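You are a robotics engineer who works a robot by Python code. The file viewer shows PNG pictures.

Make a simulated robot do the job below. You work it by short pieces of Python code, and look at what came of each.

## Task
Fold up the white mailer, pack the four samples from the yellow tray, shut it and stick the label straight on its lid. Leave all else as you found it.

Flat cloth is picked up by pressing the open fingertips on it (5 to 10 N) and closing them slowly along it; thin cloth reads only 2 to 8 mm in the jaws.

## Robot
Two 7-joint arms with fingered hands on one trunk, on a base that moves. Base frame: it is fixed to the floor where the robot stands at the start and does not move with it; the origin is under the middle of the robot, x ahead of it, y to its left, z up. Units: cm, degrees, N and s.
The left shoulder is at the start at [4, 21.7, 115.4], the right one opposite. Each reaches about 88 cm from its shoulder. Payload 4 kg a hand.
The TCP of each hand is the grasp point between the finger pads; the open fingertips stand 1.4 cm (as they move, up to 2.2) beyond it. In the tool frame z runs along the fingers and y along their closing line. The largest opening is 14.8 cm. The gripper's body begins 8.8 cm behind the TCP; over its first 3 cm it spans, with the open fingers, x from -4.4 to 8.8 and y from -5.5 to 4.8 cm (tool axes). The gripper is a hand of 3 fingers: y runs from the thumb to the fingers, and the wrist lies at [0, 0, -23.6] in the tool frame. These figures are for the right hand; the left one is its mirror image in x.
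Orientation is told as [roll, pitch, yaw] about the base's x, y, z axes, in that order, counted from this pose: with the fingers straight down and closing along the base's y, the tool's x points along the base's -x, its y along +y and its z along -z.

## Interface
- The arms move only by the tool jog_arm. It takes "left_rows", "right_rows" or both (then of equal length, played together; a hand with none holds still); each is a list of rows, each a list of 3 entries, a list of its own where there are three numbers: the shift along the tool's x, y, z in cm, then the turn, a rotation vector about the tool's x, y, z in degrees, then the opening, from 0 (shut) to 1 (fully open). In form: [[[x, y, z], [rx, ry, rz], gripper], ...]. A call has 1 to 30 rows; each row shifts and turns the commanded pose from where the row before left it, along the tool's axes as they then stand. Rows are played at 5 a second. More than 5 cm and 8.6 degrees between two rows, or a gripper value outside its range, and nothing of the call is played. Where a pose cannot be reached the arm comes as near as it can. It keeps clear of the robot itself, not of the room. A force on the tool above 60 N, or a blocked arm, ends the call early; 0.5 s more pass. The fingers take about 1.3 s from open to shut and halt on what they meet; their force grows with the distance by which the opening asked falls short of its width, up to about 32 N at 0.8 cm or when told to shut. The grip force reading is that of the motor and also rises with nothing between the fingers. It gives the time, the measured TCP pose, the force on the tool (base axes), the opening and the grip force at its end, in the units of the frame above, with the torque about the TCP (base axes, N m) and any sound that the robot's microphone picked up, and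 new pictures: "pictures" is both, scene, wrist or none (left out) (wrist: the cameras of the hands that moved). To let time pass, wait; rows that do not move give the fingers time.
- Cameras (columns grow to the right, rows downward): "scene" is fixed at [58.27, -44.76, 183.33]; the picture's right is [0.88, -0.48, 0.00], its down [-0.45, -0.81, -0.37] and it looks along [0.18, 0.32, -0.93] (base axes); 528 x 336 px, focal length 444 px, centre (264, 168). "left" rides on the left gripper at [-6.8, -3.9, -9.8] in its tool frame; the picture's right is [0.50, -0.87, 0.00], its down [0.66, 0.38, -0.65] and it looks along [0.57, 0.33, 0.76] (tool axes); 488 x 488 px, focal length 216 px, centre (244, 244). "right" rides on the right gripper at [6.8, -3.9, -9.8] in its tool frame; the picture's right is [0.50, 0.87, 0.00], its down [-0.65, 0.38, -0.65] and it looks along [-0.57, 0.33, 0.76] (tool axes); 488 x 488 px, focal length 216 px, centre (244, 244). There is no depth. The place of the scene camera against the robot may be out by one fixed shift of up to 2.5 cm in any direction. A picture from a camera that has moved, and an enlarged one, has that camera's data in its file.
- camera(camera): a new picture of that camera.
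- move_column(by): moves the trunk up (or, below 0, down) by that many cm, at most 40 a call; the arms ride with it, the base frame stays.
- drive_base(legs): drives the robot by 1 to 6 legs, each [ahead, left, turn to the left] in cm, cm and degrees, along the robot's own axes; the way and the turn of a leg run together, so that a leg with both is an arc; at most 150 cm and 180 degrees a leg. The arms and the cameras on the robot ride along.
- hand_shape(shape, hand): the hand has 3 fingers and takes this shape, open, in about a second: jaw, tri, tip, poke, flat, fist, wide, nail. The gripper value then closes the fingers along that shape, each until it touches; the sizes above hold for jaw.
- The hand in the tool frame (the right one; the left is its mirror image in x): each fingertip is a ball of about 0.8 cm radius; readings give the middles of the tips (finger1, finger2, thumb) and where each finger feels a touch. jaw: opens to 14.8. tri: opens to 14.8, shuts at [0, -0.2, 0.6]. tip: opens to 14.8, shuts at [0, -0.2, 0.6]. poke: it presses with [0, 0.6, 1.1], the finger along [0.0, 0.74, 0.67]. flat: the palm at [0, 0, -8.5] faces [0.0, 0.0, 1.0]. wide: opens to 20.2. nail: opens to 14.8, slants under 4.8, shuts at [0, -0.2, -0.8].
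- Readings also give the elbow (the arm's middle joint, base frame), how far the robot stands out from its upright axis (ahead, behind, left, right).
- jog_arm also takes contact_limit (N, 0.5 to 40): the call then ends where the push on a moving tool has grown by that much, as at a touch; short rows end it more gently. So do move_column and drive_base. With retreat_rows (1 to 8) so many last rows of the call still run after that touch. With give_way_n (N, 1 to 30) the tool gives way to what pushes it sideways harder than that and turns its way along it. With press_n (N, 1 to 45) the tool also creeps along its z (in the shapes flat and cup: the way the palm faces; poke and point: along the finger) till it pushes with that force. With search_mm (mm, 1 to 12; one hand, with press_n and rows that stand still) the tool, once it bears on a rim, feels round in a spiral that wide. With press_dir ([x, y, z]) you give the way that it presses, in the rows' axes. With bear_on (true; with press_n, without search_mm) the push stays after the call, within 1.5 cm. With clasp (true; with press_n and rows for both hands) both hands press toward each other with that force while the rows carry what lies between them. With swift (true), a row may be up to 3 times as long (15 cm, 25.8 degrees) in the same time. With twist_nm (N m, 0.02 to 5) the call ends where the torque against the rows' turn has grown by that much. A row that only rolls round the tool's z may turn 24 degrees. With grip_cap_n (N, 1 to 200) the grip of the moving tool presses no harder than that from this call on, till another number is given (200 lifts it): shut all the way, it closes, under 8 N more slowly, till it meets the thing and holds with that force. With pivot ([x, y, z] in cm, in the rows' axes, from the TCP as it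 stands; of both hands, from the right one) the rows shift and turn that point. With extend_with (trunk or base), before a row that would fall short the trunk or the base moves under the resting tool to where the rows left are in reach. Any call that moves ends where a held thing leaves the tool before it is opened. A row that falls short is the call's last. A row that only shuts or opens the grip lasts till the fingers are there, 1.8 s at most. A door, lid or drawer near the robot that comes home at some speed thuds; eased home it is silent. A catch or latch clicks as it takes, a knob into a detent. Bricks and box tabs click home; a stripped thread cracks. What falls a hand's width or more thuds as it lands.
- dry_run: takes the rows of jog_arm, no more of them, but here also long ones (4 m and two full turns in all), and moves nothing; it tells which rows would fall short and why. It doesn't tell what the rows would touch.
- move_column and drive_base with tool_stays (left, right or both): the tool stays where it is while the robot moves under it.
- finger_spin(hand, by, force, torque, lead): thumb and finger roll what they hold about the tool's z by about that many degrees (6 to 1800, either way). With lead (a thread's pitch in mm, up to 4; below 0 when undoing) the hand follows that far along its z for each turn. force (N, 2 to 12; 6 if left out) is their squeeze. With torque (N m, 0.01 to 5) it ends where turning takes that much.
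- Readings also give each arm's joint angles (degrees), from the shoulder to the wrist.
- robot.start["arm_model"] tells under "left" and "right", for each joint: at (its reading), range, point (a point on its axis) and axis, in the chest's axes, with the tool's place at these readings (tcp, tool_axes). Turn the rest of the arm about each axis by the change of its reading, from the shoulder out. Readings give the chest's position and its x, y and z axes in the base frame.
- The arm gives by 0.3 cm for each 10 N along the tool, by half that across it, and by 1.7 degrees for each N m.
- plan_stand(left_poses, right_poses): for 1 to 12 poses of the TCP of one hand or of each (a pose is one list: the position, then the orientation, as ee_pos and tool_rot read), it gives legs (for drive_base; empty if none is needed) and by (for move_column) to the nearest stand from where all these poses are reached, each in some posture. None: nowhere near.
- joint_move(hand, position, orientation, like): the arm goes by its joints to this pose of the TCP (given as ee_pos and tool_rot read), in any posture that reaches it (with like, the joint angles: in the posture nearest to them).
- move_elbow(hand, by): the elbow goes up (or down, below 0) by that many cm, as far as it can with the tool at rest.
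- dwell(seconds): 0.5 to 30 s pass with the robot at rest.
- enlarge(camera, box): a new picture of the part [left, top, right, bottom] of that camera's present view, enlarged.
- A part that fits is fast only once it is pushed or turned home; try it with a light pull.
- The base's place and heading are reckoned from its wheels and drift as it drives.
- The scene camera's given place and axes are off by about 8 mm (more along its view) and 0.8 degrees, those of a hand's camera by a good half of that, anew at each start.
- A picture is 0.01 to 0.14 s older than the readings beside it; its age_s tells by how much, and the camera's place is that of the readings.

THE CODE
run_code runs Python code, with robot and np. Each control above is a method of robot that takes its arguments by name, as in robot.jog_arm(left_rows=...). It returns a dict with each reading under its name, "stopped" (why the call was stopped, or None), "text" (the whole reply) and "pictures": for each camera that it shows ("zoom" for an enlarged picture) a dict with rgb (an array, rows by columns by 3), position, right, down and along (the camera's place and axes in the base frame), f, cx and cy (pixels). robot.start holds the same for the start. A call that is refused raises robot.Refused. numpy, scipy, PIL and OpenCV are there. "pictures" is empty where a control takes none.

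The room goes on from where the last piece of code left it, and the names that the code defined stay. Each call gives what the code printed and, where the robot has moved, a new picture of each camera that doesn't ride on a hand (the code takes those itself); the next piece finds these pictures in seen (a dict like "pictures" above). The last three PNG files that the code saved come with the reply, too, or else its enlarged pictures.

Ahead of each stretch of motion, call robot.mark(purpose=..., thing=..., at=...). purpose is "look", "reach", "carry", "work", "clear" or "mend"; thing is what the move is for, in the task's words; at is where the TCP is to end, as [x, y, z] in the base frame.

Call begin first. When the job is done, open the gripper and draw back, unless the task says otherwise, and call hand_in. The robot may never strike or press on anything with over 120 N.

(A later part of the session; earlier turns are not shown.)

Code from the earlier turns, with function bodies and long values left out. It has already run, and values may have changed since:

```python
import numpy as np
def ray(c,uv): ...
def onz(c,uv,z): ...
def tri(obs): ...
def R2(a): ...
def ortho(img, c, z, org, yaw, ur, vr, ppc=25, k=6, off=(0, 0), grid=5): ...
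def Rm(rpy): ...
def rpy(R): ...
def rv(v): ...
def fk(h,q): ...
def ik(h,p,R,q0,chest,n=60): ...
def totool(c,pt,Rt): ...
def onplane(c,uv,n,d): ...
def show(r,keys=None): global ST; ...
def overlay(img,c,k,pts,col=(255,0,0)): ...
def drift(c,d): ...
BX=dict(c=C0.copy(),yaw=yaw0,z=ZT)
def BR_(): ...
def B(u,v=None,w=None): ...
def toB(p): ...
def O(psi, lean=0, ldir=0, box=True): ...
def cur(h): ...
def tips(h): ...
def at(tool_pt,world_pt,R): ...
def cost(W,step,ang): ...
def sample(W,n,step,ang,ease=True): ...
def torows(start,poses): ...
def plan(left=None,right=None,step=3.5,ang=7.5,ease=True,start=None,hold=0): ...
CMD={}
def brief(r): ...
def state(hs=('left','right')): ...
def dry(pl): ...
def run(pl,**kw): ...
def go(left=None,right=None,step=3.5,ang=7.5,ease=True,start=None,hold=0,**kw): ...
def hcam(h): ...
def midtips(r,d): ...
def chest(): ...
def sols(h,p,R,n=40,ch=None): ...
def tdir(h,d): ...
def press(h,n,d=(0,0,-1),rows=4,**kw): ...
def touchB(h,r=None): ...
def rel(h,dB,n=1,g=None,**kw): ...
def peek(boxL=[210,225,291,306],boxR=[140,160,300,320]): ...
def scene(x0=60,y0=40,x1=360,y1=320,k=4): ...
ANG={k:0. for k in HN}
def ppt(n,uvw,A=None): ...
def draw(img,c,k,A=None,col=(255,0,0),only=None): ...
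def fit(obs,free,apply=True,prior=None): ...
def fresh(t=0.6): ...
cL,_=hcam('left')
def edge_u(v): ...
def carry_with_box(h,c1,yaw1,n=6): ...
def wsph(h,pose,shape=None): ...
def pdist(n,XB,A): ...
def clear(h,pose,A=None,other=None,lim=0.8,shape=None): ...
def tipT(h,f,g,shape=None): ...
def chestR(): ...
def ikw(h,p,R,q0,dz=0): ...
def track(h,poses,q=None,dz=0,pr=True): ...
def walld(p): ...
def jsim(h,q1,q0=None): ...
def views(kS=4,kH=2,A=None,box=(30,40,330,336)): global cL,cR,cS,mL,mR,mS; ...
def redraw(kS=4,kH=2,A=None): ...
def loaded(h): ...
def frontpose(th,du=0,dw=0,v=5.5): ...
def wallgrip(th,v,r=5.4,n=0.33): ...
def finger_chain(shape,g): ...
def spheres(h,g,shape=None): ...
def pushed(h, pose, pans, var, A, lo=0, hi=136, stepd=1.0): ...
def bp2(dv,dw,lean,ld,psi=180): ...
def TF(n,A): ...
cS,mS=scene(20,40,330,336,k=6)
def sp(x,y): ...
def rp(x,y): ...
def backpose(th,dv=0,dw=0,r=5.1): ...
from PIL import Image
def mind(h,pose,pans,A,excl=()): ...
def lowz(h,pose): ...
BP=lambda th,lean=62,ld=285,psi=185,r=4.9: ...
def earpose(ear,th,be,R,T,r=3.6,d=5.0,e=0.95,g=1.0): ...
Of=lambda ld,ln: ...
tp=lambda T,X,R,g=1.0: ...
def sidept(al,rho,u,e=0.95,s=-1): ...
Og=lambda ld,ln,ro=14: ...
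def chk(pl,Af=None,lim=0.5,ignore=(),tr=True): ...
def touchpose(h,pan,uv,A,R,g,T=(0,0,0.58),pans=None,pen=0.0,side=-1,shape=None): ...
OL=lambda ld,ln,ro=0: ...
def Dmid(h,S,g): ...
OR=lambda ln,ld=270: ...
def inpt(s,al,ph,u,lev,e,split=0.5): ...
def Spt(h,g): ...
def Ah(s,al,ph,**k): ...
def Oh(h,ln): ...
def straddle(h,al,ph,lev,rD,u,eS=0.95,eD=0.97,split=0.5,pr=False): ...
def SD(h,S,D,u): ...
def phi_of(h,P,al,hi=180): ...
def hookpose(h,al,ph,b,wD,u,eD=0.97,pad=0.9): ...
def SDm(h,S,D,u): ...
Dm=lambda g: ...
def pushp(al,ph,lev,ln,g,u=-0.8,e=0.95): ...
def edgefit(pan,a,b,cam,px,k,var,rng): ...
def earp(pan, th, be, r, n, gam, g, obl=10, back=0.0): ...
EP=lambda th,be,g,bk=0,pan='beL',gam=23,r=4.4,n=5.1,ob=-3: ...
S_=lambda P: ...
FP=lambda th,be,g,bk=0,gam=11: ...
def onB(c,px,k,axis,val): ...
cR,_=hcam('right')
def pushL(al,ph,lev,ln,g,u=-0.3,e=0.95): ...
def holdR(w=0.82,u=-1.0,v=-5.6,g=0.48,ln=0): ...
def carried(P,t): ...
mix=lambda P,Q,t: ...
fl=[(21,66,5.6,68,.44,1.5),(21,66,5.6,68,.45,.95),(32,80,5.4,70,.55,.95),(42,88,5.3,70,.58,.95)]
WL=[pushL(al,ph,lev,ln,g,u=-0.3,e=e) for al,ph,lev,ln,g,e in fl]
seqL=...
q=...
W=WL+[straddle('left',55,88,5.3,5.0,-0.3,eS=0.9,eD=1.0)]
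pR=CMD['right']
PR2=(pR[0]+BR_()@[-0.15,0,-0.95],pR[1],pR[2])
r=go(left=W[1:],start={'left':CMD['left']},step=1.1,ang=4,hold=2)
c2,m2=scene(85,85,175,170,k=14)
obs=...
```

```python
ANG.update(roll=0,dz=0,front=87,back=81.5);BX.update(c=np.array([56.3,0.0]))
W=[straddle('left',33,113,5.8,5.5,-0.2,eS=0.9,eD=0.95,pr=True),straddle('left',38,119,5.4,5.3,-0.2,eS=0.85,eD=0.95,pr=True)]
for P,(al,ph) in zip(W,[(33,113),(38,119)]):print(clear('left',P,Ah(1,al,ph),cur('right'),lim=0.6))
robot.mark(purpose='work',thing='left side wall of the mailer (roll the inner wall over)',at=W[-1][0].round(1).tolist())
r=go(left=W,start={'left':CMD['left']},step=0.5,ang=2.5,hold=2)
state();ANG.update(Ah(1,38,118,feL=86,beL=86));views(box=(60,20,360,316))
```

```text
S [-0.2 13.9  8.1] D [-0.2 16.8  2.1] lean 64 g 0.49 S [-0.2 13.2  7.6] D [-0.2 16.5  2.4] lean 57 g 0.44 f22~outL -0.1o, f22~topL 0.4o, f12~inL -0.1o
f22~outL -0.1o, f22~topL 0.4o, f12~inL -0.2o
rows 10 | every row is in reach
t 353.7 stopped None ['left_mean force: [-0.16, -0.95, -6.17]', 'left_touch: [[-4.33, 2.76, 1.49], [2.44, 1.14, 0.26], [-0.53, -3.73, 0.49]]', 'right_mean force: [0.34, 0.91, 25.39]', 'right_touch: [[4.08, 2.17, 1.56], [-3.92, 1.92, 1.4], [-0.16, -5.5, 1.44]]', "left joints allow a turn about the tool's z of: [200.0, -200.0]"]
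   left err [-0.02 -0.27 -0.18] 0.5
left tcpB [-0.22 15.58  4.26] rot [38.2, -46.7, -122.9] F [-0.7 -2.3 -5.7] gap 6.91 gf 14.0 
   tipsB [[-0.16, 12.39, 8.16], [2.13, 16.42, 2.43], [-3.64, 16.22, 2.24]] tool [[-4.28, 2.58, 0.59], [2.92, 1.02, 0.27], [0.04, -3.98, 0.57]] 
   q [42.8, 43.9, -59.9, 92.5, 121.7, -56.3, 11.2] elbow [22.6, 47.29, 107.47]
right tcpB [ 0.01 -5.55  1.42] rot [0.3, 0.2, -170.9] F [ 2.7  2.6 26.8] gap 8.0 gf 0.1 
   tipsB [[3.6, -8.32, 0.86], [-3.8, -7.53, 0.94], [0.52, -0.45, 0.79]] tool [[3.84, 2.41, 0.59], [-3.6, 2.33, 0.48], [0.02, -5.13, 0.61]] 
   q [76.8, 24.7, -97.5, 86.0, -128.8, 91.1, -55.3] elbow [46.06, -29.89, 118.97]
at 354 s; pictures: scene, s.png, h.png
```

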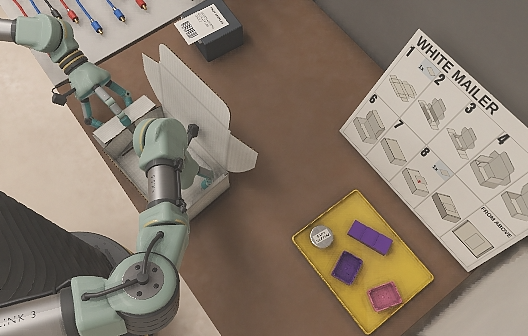

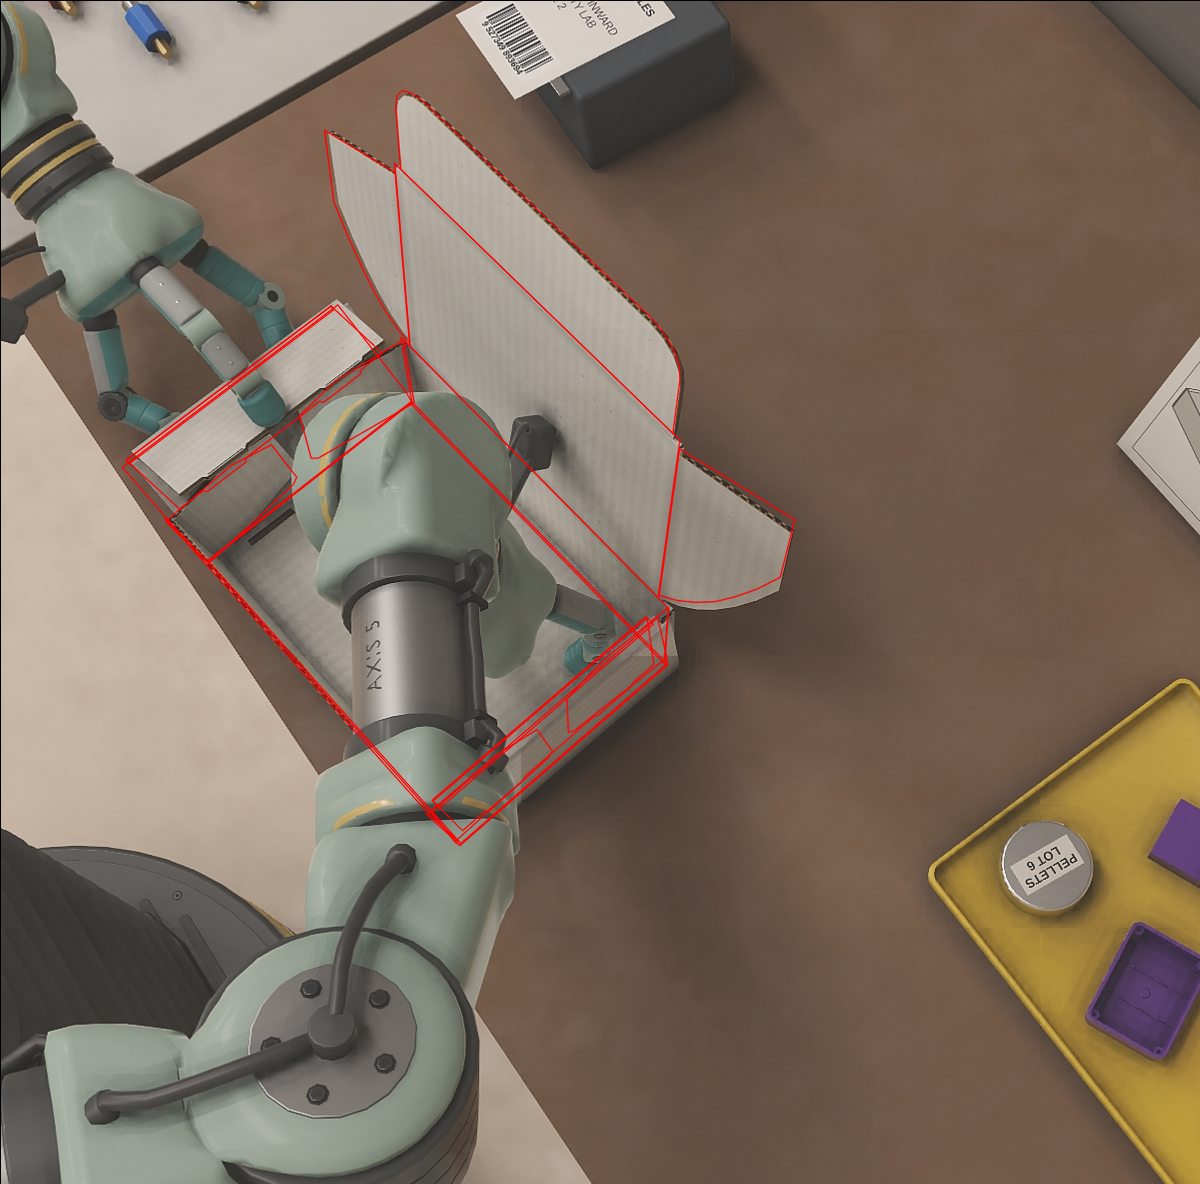

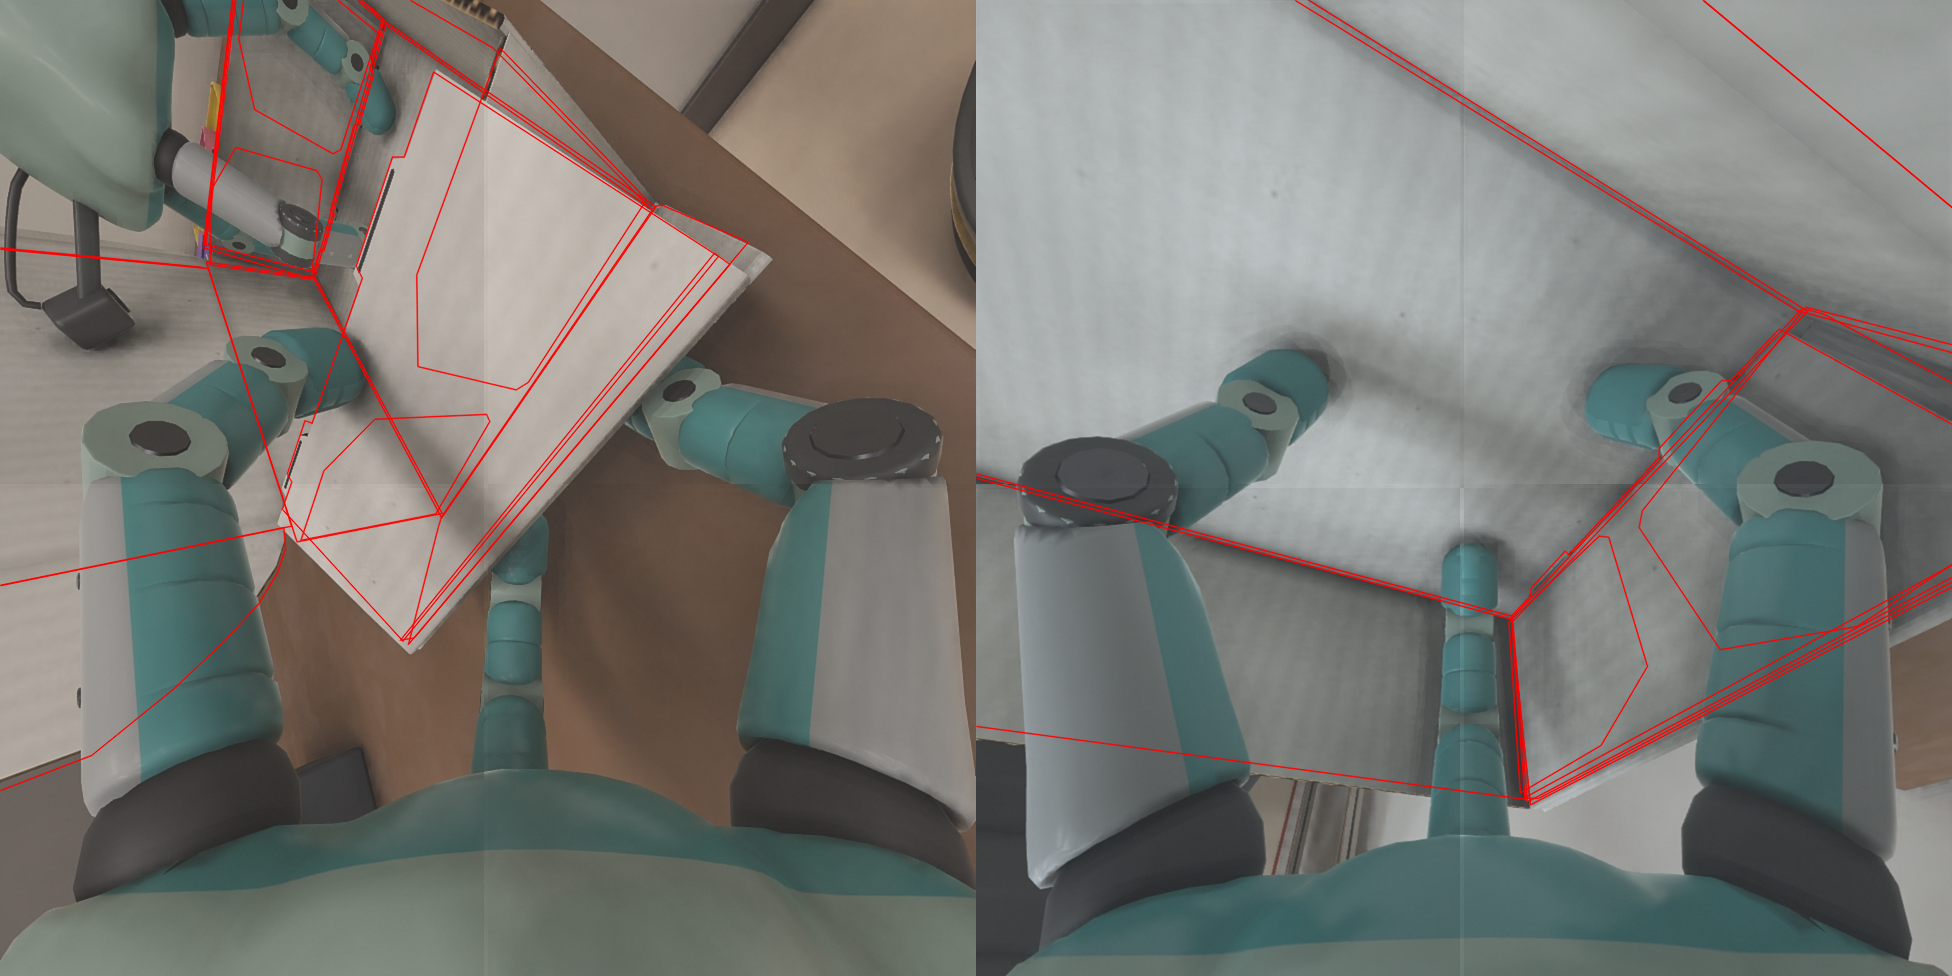

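```python
c2,m2=scene(85,85,175,170,k=14);Image.fromarray(m2).save('a.png')
obs=[('back',(14.64,-11.5),cS,(673,610),4),('lid',(29.57,-10.67),cS,(682,444),4),('wingL',(26.73,16.8),cS,(328,131),4),('front',(-14.64,11.5),cS,(172,520),4),('back',(14.64,11.5),cS,(403,341),4),
('outL',(7.75,18.87),cS,(346,303),4),('outL',(-7.75,18.87),cS,(126,461),4),('inL',(7.03,26.33),cS,(383,341),4),('inL',(-7.03,26.33),cS,(181,495),4),('wingR',(26.73,-16.8),cS,(793,530),4),
('outL',(-7.75,18.87),cL,(769,255),2),('outL',(7.75,18.87),cL,(412,653),2),('inL',(-7.03,26.33),cL,(436,69),2),('inL',(7.03,26.33),cL,(277,522),2),('front',(-14.64,11.5),cL,(510,26),2),('base',(-5.5,11.1),cS,(250,544),4),('base',(7.65,-11.7),cS,(677,663),4)]
fit(obs,['x','y','yaw','outL','topL','inL','front','back','lid','roll','dz'],prior={'topL':(58,5),'dz':(0.2,0.2)})
Image.fromarray(draw(m2,c2,14)).save('b.png')
```

```text
{'x': np.float64(56.54), 'y': np.float64(-0.03), 'yaw': np.float64(14.56), 'outL': np.float64(34.52), 'topL': np.float64(60.59), 'inL': np.float64(54.8), 'front': np.float64(82.95), 'back': np.float64(83.14), 'lid': np.float64(-4.25), 'roll': np.float64(0.39), 'dz': np.float64(-0.11)} res cm [0.14 0.12 0.15 0.57 0.13 0.31 0.28 0.23 0.34 0.29 0.52 0.24 0.5  0.04
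 0.36 0.2  0.3 ]
at 354 s; pictures: a.png, b.png
```

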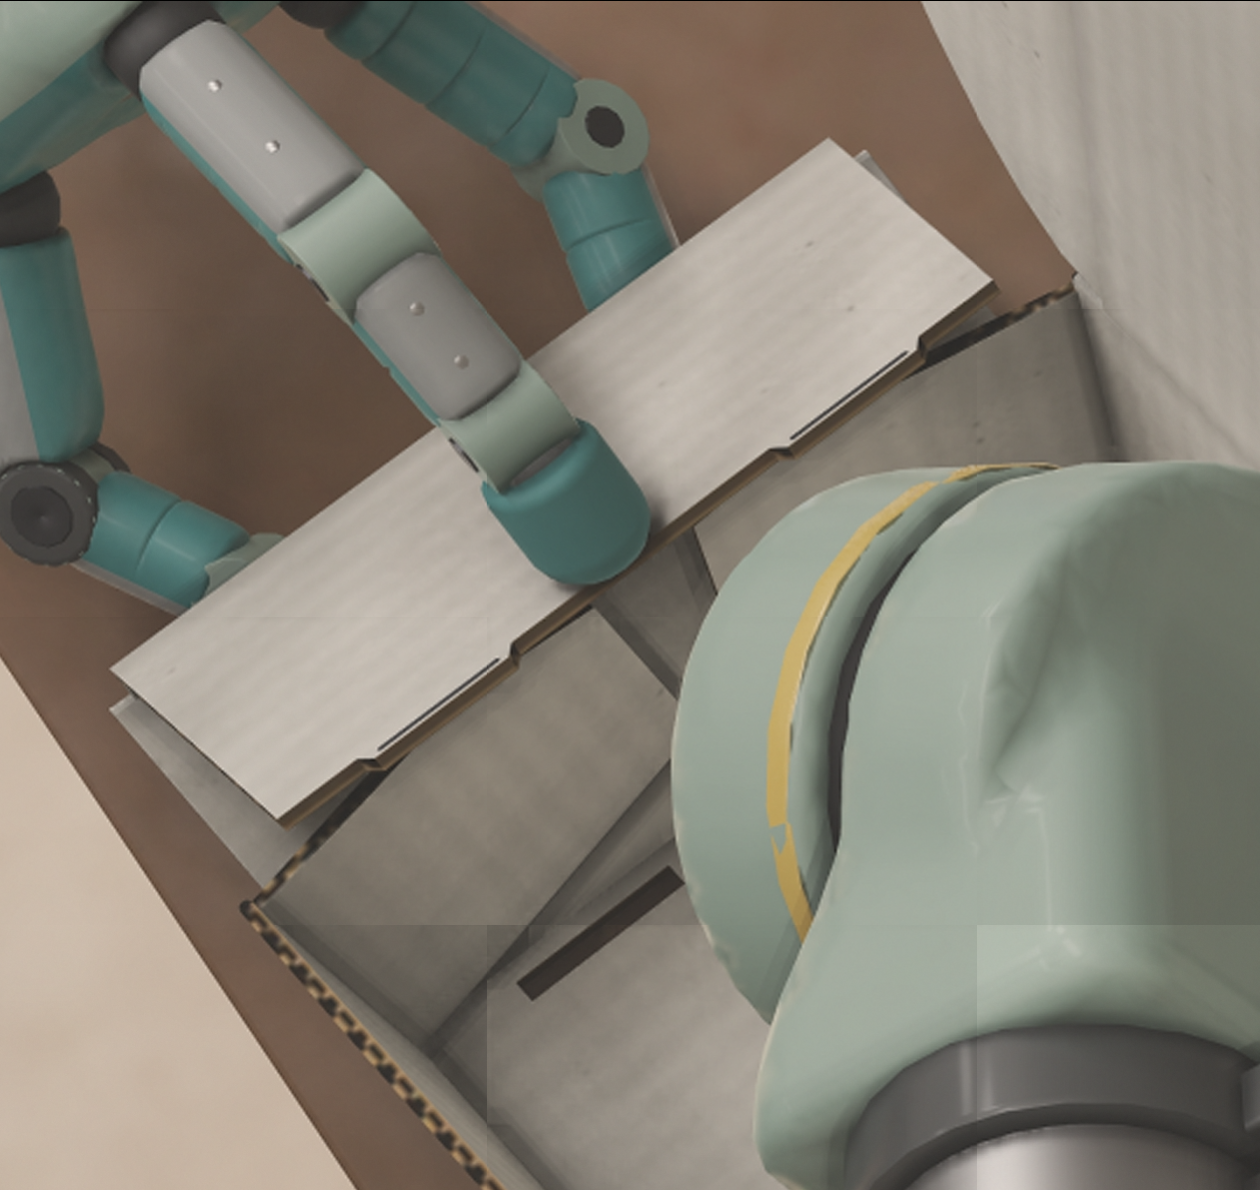

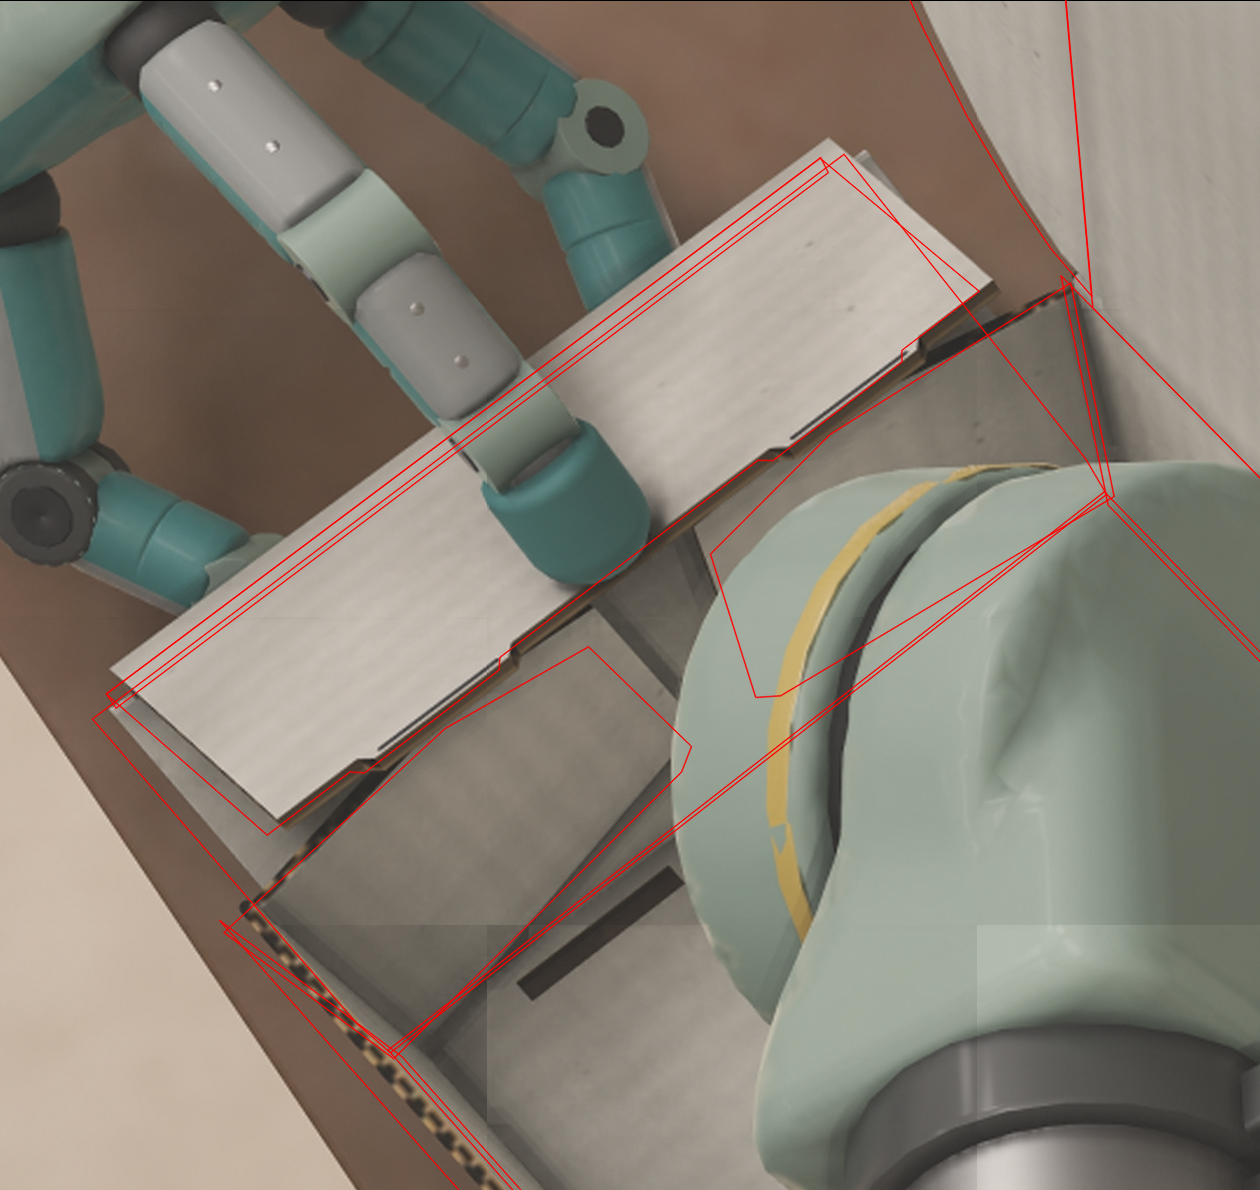

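```python
ANG.update(roll=0,dz=0,front=86);BX.update(c=np.array([56.5,0.0]))
Q1=straddle('left',31,126,6.1,5.3,-0.3,eS=0.8,eD=0.97,pr=True)
print(clear('left',Q1,Ah(1,31,126),cur('right'),lim=0.6))
r=go(left=[Q1],start={'left':CMD['left']},step=0.4,ang=2.2,hold=2)
state();ANG.update(Ah(1,32,123,feL=88,beL=88))
c2,m2=scene(85,85,175,170,k=14);Image.fromarray(m2).save('a.png');Image.fromarray(draw(m2,c2,14)).save('b.png')
```

```text
S [-0.3 13.   7.1] D [-0.3 16.7  1.8] lean 55 g 0.47 f22~outL -0.1o, f22~topL 0.2o, f12~inL -0.2o
rows 6 | every row is in reach
t 355.6 stopped None ['left_mean force: [-0.39, -0.02, 0.56]', 'left_touch: [[-4.35, 2.84, 1.31], [2.24, 1.61, 0.33], [-0.51, -3.44, 0.45]]', 'right_mean force: [3.79, 1.22, 25.61]', 'right_touch: [[4.01, 2.26, 1.46], [-4.06, 2.08, 1.47], [-0.24, -4.56, 1.34]]', "left joints allow a turn about the tool's z of: [200.0, -200.0]"]
   left err [-0.09 -0.11  0.02] 0.3
left tcpB [-0.39 15.87  3.9 ] rot [35.5, -45.2, -120.9] F [-0.5 -0.2  0.1] gap 6.55 gf 3.2 
   tipsB [[-0.4, 12.39, 7.85], [2.03, 16.56, 2.16], [-3.66, 16.56, 2.13]] tool [[-4.52, 2.62, 0.59], [2.8, 1.18, 0.42], [-0.04, -3.75, 0.46]] 
   q [44.2, 44.0, -61.5, 92.7, 119.6, -56.8, 14.0] elbow [22.75, 47.36, 107.81]
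right tcpB [ 0.08 -5.61  1.49] rot [0.4, 0.3, -170.8] F [ 4.3 -0.4 24.9] gap 7.18 gf 0.1 
   tipsB [[3.81, -8.26, 0.88], [-4.03, -7.48, 0.84], [0.54, -1.34, 0.88]] tool [[3.96, 2.28, 0.65], [-3.92, 2.24, 0.65], [0.05, -4.3, 0.58]] 
   q [76.9, 24.7, -97.6, 85.8, -128.8, 91.1, -55.5] elbow [46.06, -29.89, 118.97]
at 356 s; pictures: scene, a.png, b.png
```

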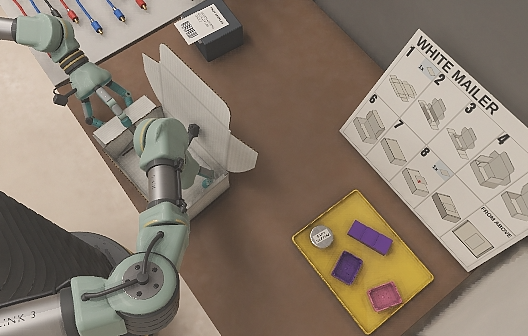

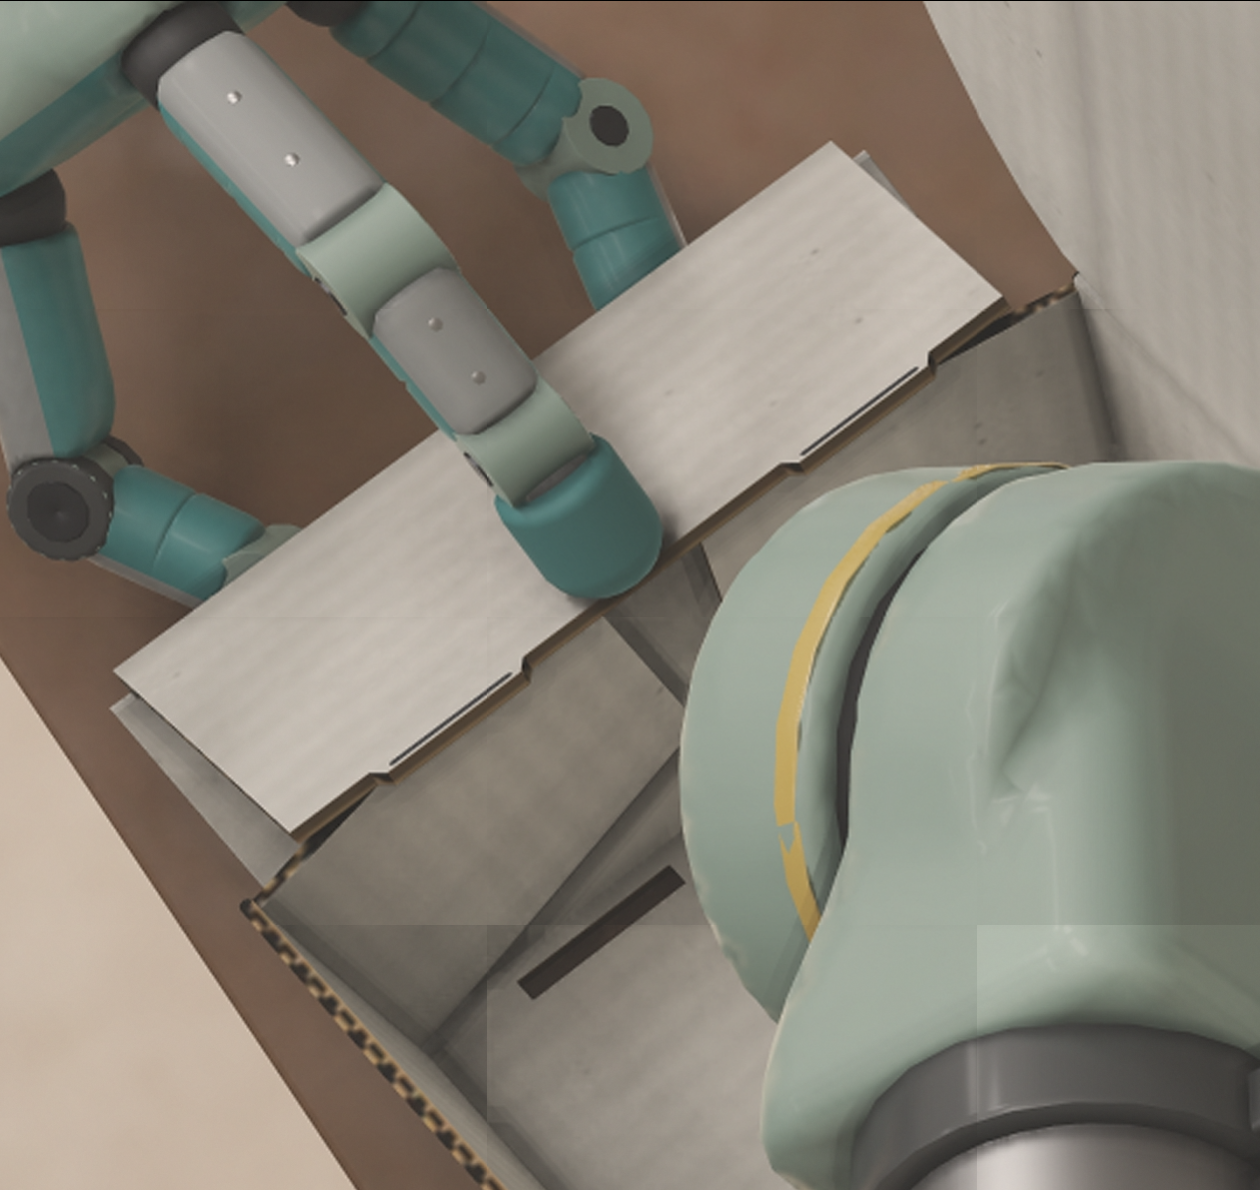

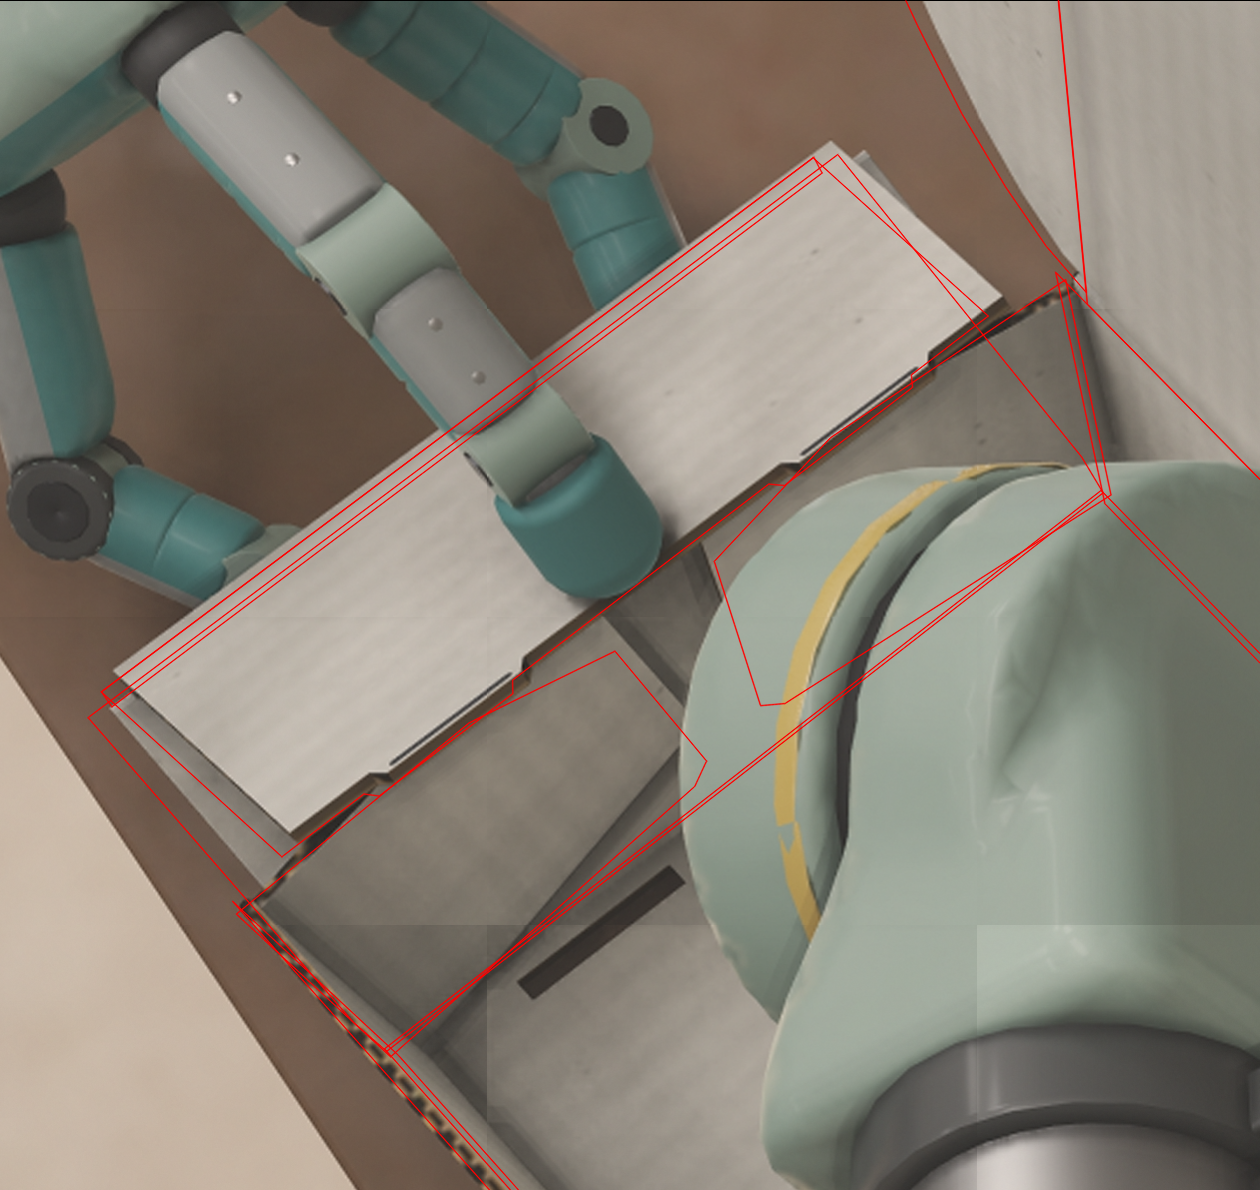

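```python
S0=np.array([12.39,7.85]);off=S0-inpt(1,33,119.5,0,6.6,0.95)[1:];print(off)
def iota(al,ve,we=6.95):
    a=np.radians(al);dv=11.7+7.17*np.cos(a)-ve;dw=we-(-0.1+7.17*np.sin(a));L=np.hypot(dv,dw)
    return 180-(np.degrees(np.arctan2(dw,dv))-np.degrees(np.arcsin(0.39/L)))
W=[]
for al,ve,lev,rD,ex in [(33,12.1,6.6,5.3,3),(39,11.8,6.55,5.3,3),(46,11.5,6.5,5.2,2.5),(55,11.5,6.3,5.0,-1)]:
    ph=iota(al,ve)-al+ex;S=inpt(1,al,ph,0,lev,0.95)[1:]+off;D=np.array(sidept(al,rD,0,0.95,1))[1:]
    P=SDm('left',S,D,-0.35);W.append(P);print(al,round(ph),S.round(2),D.round(2),round(P[2],2),clear('left',P,Ah(1,al,ph),cur('right'),lim=0.4))
r=go(left=W[:3],start={'left':CMD['left']},step=0.35,ang=2.2,hold=2,contact_limit=14)
state();ANG.update(Ah(1,46,118,feL=89,beL=89))
c2,m2=scene(85,85,175,170,k=14);Image.fromarray(m2).save('a.png');Image.fromarray(draw(m2,c2,14)).save('b.png')
```

```text
[-0.39429662 -0.15678089]
33 124 [12.09  7.43] [16.66  1.99] 0.53 f22~outL -0.1o, f22~topL 0.0o, f12~inL -0.4o
39 123 [11.4   7.59] [16.42  2.5 ] 0.54 f22~outL -0.0o, th2~topL 0.1o, f12~inL -0.3o
46 120 [10.59  7.76] [16.    2.98] 0.54 f22~outL -0.1o, th2~topL 0.2o, f12~inL -0.3o
55 114 [9.78 8.2 ] [15.35  3.45] 0.55 f22~outL -0.1o, f12~inL -0.3o
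rows 10 | every row is in reach
t 358.3 stopped None ['left_mean force: [-1.4, 2.69, 1.93]', 'left_touch: [[-4.03, 2.39, 1.19], [3.63, 2.68, 0.49], [-0.59, -4.63, 0.18]]', 'right_mean force: [3.81, 1.02, 26.24]', 'right_touch: [[3.48, 1.53, 1.41], [-4.02, 2.15, 1.5], [0.28, -4.75, 1.37]]', "left joints allow a turn about the tool's z of: [210.0, -140.0]"]
   left err [ 0.19  0.03 -0.07] 0.6
left tcpB [-0.16 14.62  4.93] rot [24.2, -35.3, -113.7] F [0.1 1.8 2.6] gap 8.06 gf 0.0 
   tipsB [[-0.18, 10.6, 7.87], [4.0, 16.0, 2.87], [-4.29, 16.13, 2.99]] tool [[-4.28, 2.48, 0.5], [4.18, 2.38, 0.6], [0.0, -4.79, 0.46]] 
   q [55.2, 42.1, -70.7, 98.1, 106.7, -62.8, 36.9] elbow [26.76, 46.89, 111.04]
right tcpB [ 0.02 -5.6   1.43] rot [0.3, -0.4, -170.8] F [ 3.5  0.9 25.3] gap 6.89 gf 0.1 
   tipsB [[3.07, -7.75, 0.96], [-4.11, -7.46, 0.91], [0.47, -1.32, 0.83]] tool [[3.24, 1.86, 0.46], [-3.94, 2.24, 0.56], [0.05, -4.3, 0.58]] 
   q [76.9, 24.5, -97.6, 85.3, -128.2, 91.4, -56.0] elbow [45.64, -29.73, 118.41]
at 358 s; pictures: scene, a.png, b.png
```

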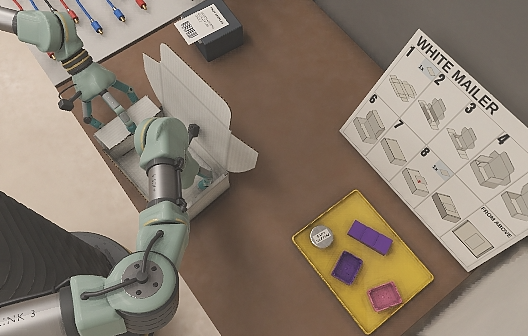

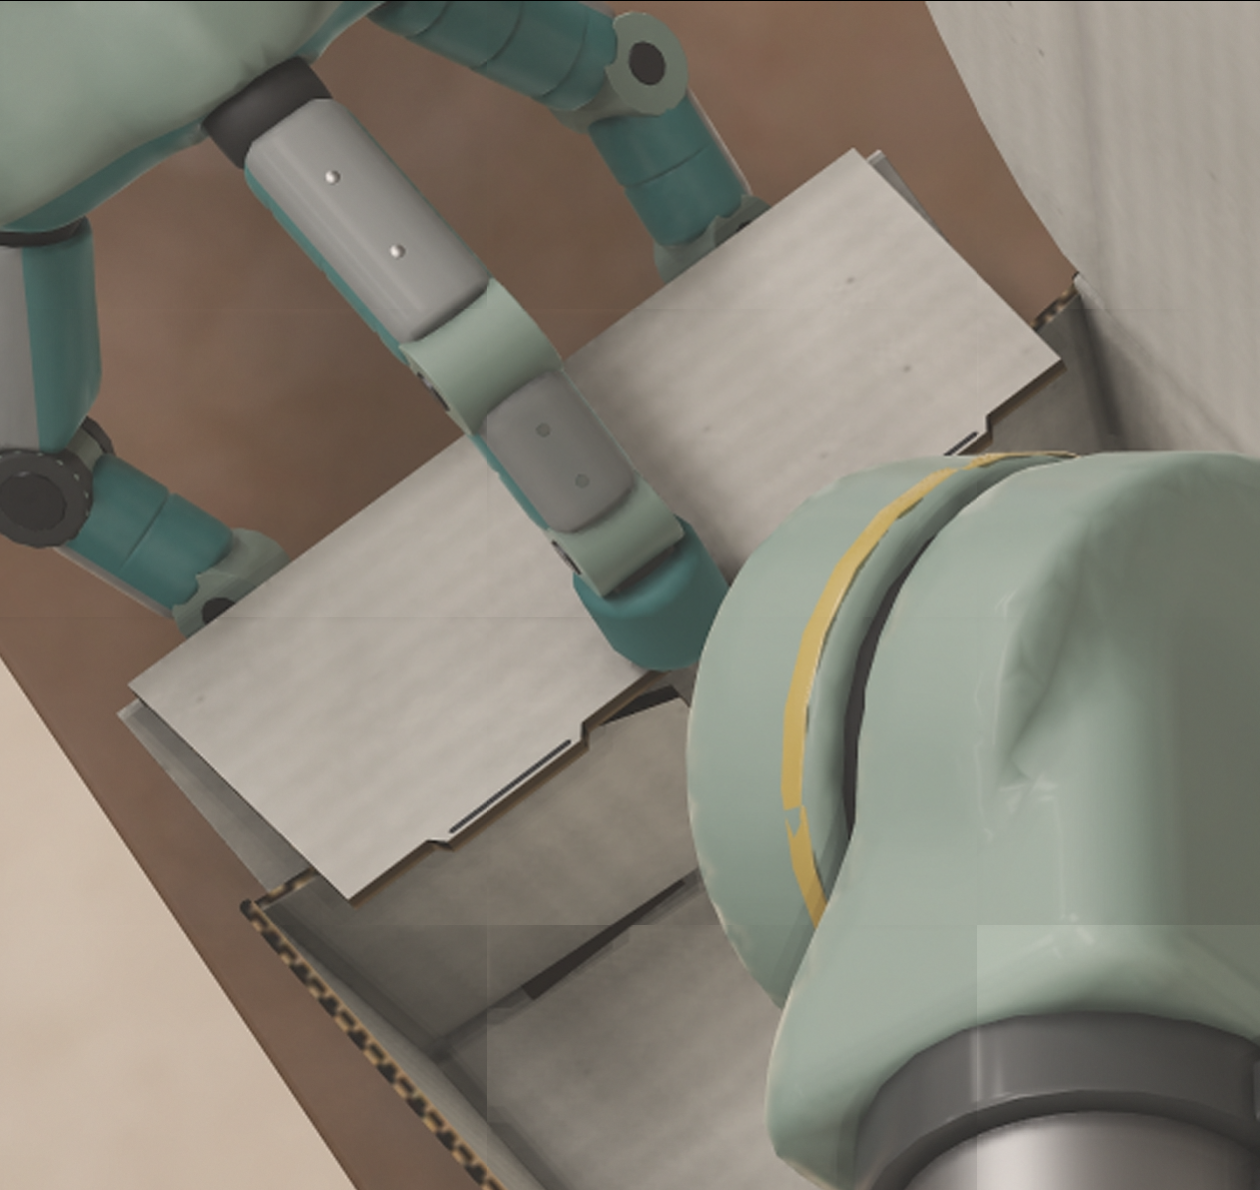

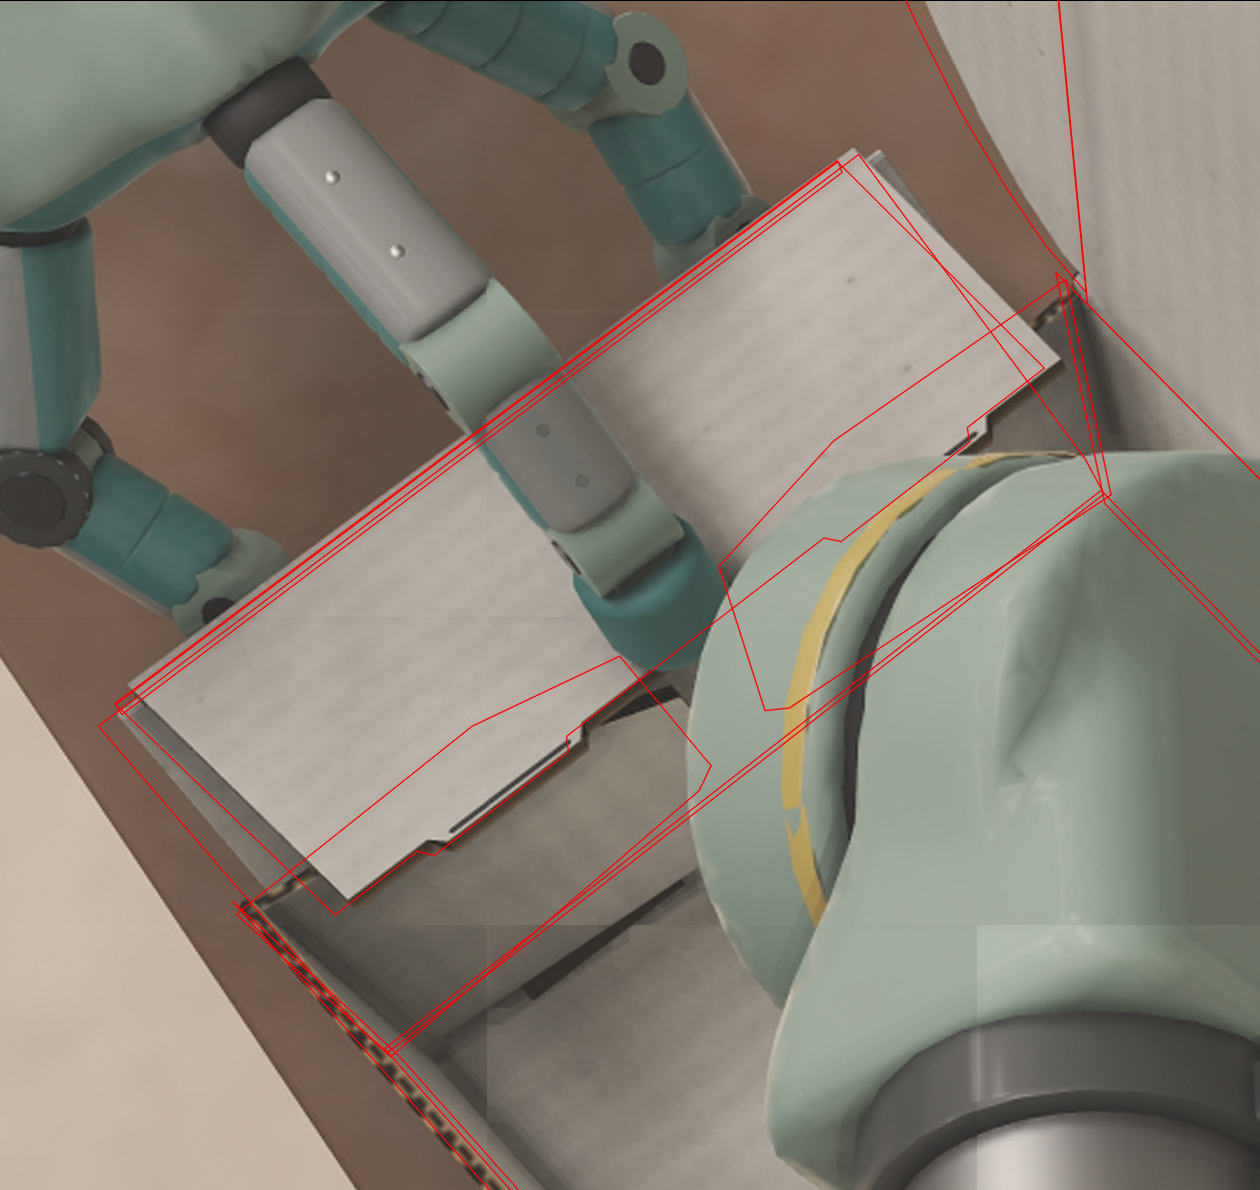

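```python
BX['c']=BX['c']+(BR_()@[0.25,0,0])[:2]
seqL=[(57,107,6.3,5.0,.95),(70,98,5.8,4.4,.95),(82,96,5.2,3.8,.95),(87,112,4.8,3.3,.95)]
W=[straddle('left',al,ph,lev,rD,-0.3,eS=0.88,eD=eD) for al,ph,lev,rD,eD in seqL]
for P,(al,ph,*_) in zip(W,seqL):print(clear('left',P,Ah(1,al,ph,feL=90,beL=90),cur('right'),lim=0.4))
robot.mark(purpose='work',thing='left side wall of the mailer (roll the inner wall over)',at=W[-1][0].round(1).tolist())
r=go(left=W,start={'left':CMD['left']},step=0.7,ang=3.5,hold=2,contact_limit=14)
state();ANG.update(Ah(1,87,112,feL=89,beL=89));views(box=(60,20,360,316))
```

```text
f22~outL -0.1o, f12~inL -0.2o
f22~outL -0.1o, f12~inL -0.2o
f22~outL -0.1o, f12~inL -0.2o
th2~feL 0.3o, f22~beL 0.3o, f22~outL -0.1o, f12~inL -0.2o
rows 11 | every row is in reach
t 361.4 stopped None ['left_mean force: [-1.0, 4.08, 2.35]', 'left_touch: [[-3.85, 2.24, 0.96], [2.85, 1.87, 1.24], [-0.45, -3.86, 0.8]]', 'right_mean force: [0.85, -5.44, 27.19]', 'right_touch: [[4.13, 2.11, 1.53], [-4.31, 1.55, 1.49], [-0.07, -4.81, 1.5]]', "left joints allow a turn about the tool's z of: [220.0, -180.0]"]
   left err [ 0.1  -0.12  0.15] 0.4
left tcpB [-0.2  11.2   5.01] rot [18.3, -29.0, -110.2] F [-0.3  3.5  0.3] gap 6.92 gf 4.1 
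   tipsB [[-0.2, 6.84, 7.18], [2.79, 12.61, 3.54], [-3.8, 12.57, 3.45]] tool [[-4.18, 2.41, 0.63], [3.22, 1.6, 0.42], [-0.05, -4.12, 0.55]] 
   q [61.8, 35.4, -76.6, 97.1, 101.3, -68.9, 50.7] elbow [30.61, 43.43, 112.64]
right tcpB [-0.41 -6.02  1.49] rot [0.3, 0.1, -170.9] F [-0.8 -6.7 28.6] gap 7.27 gf 0.1 
   tipsB [[3.25, -8.75, 0.95], [-4.57, -7.62, 0.91], [0.09, -1.69, 0.83]] tool [[3.9, 2.36, 0.56], [-3.99, 1.98, 0.59], [0.08, -4.36, 0.64]] 
   q [76.8, 25.1, -97.5, 86.0, -128.6, 91.1, -55.7] elbow [45.69, -30.29, 118.58]
at 361 s; pictures: scene, s.png, h.png
```

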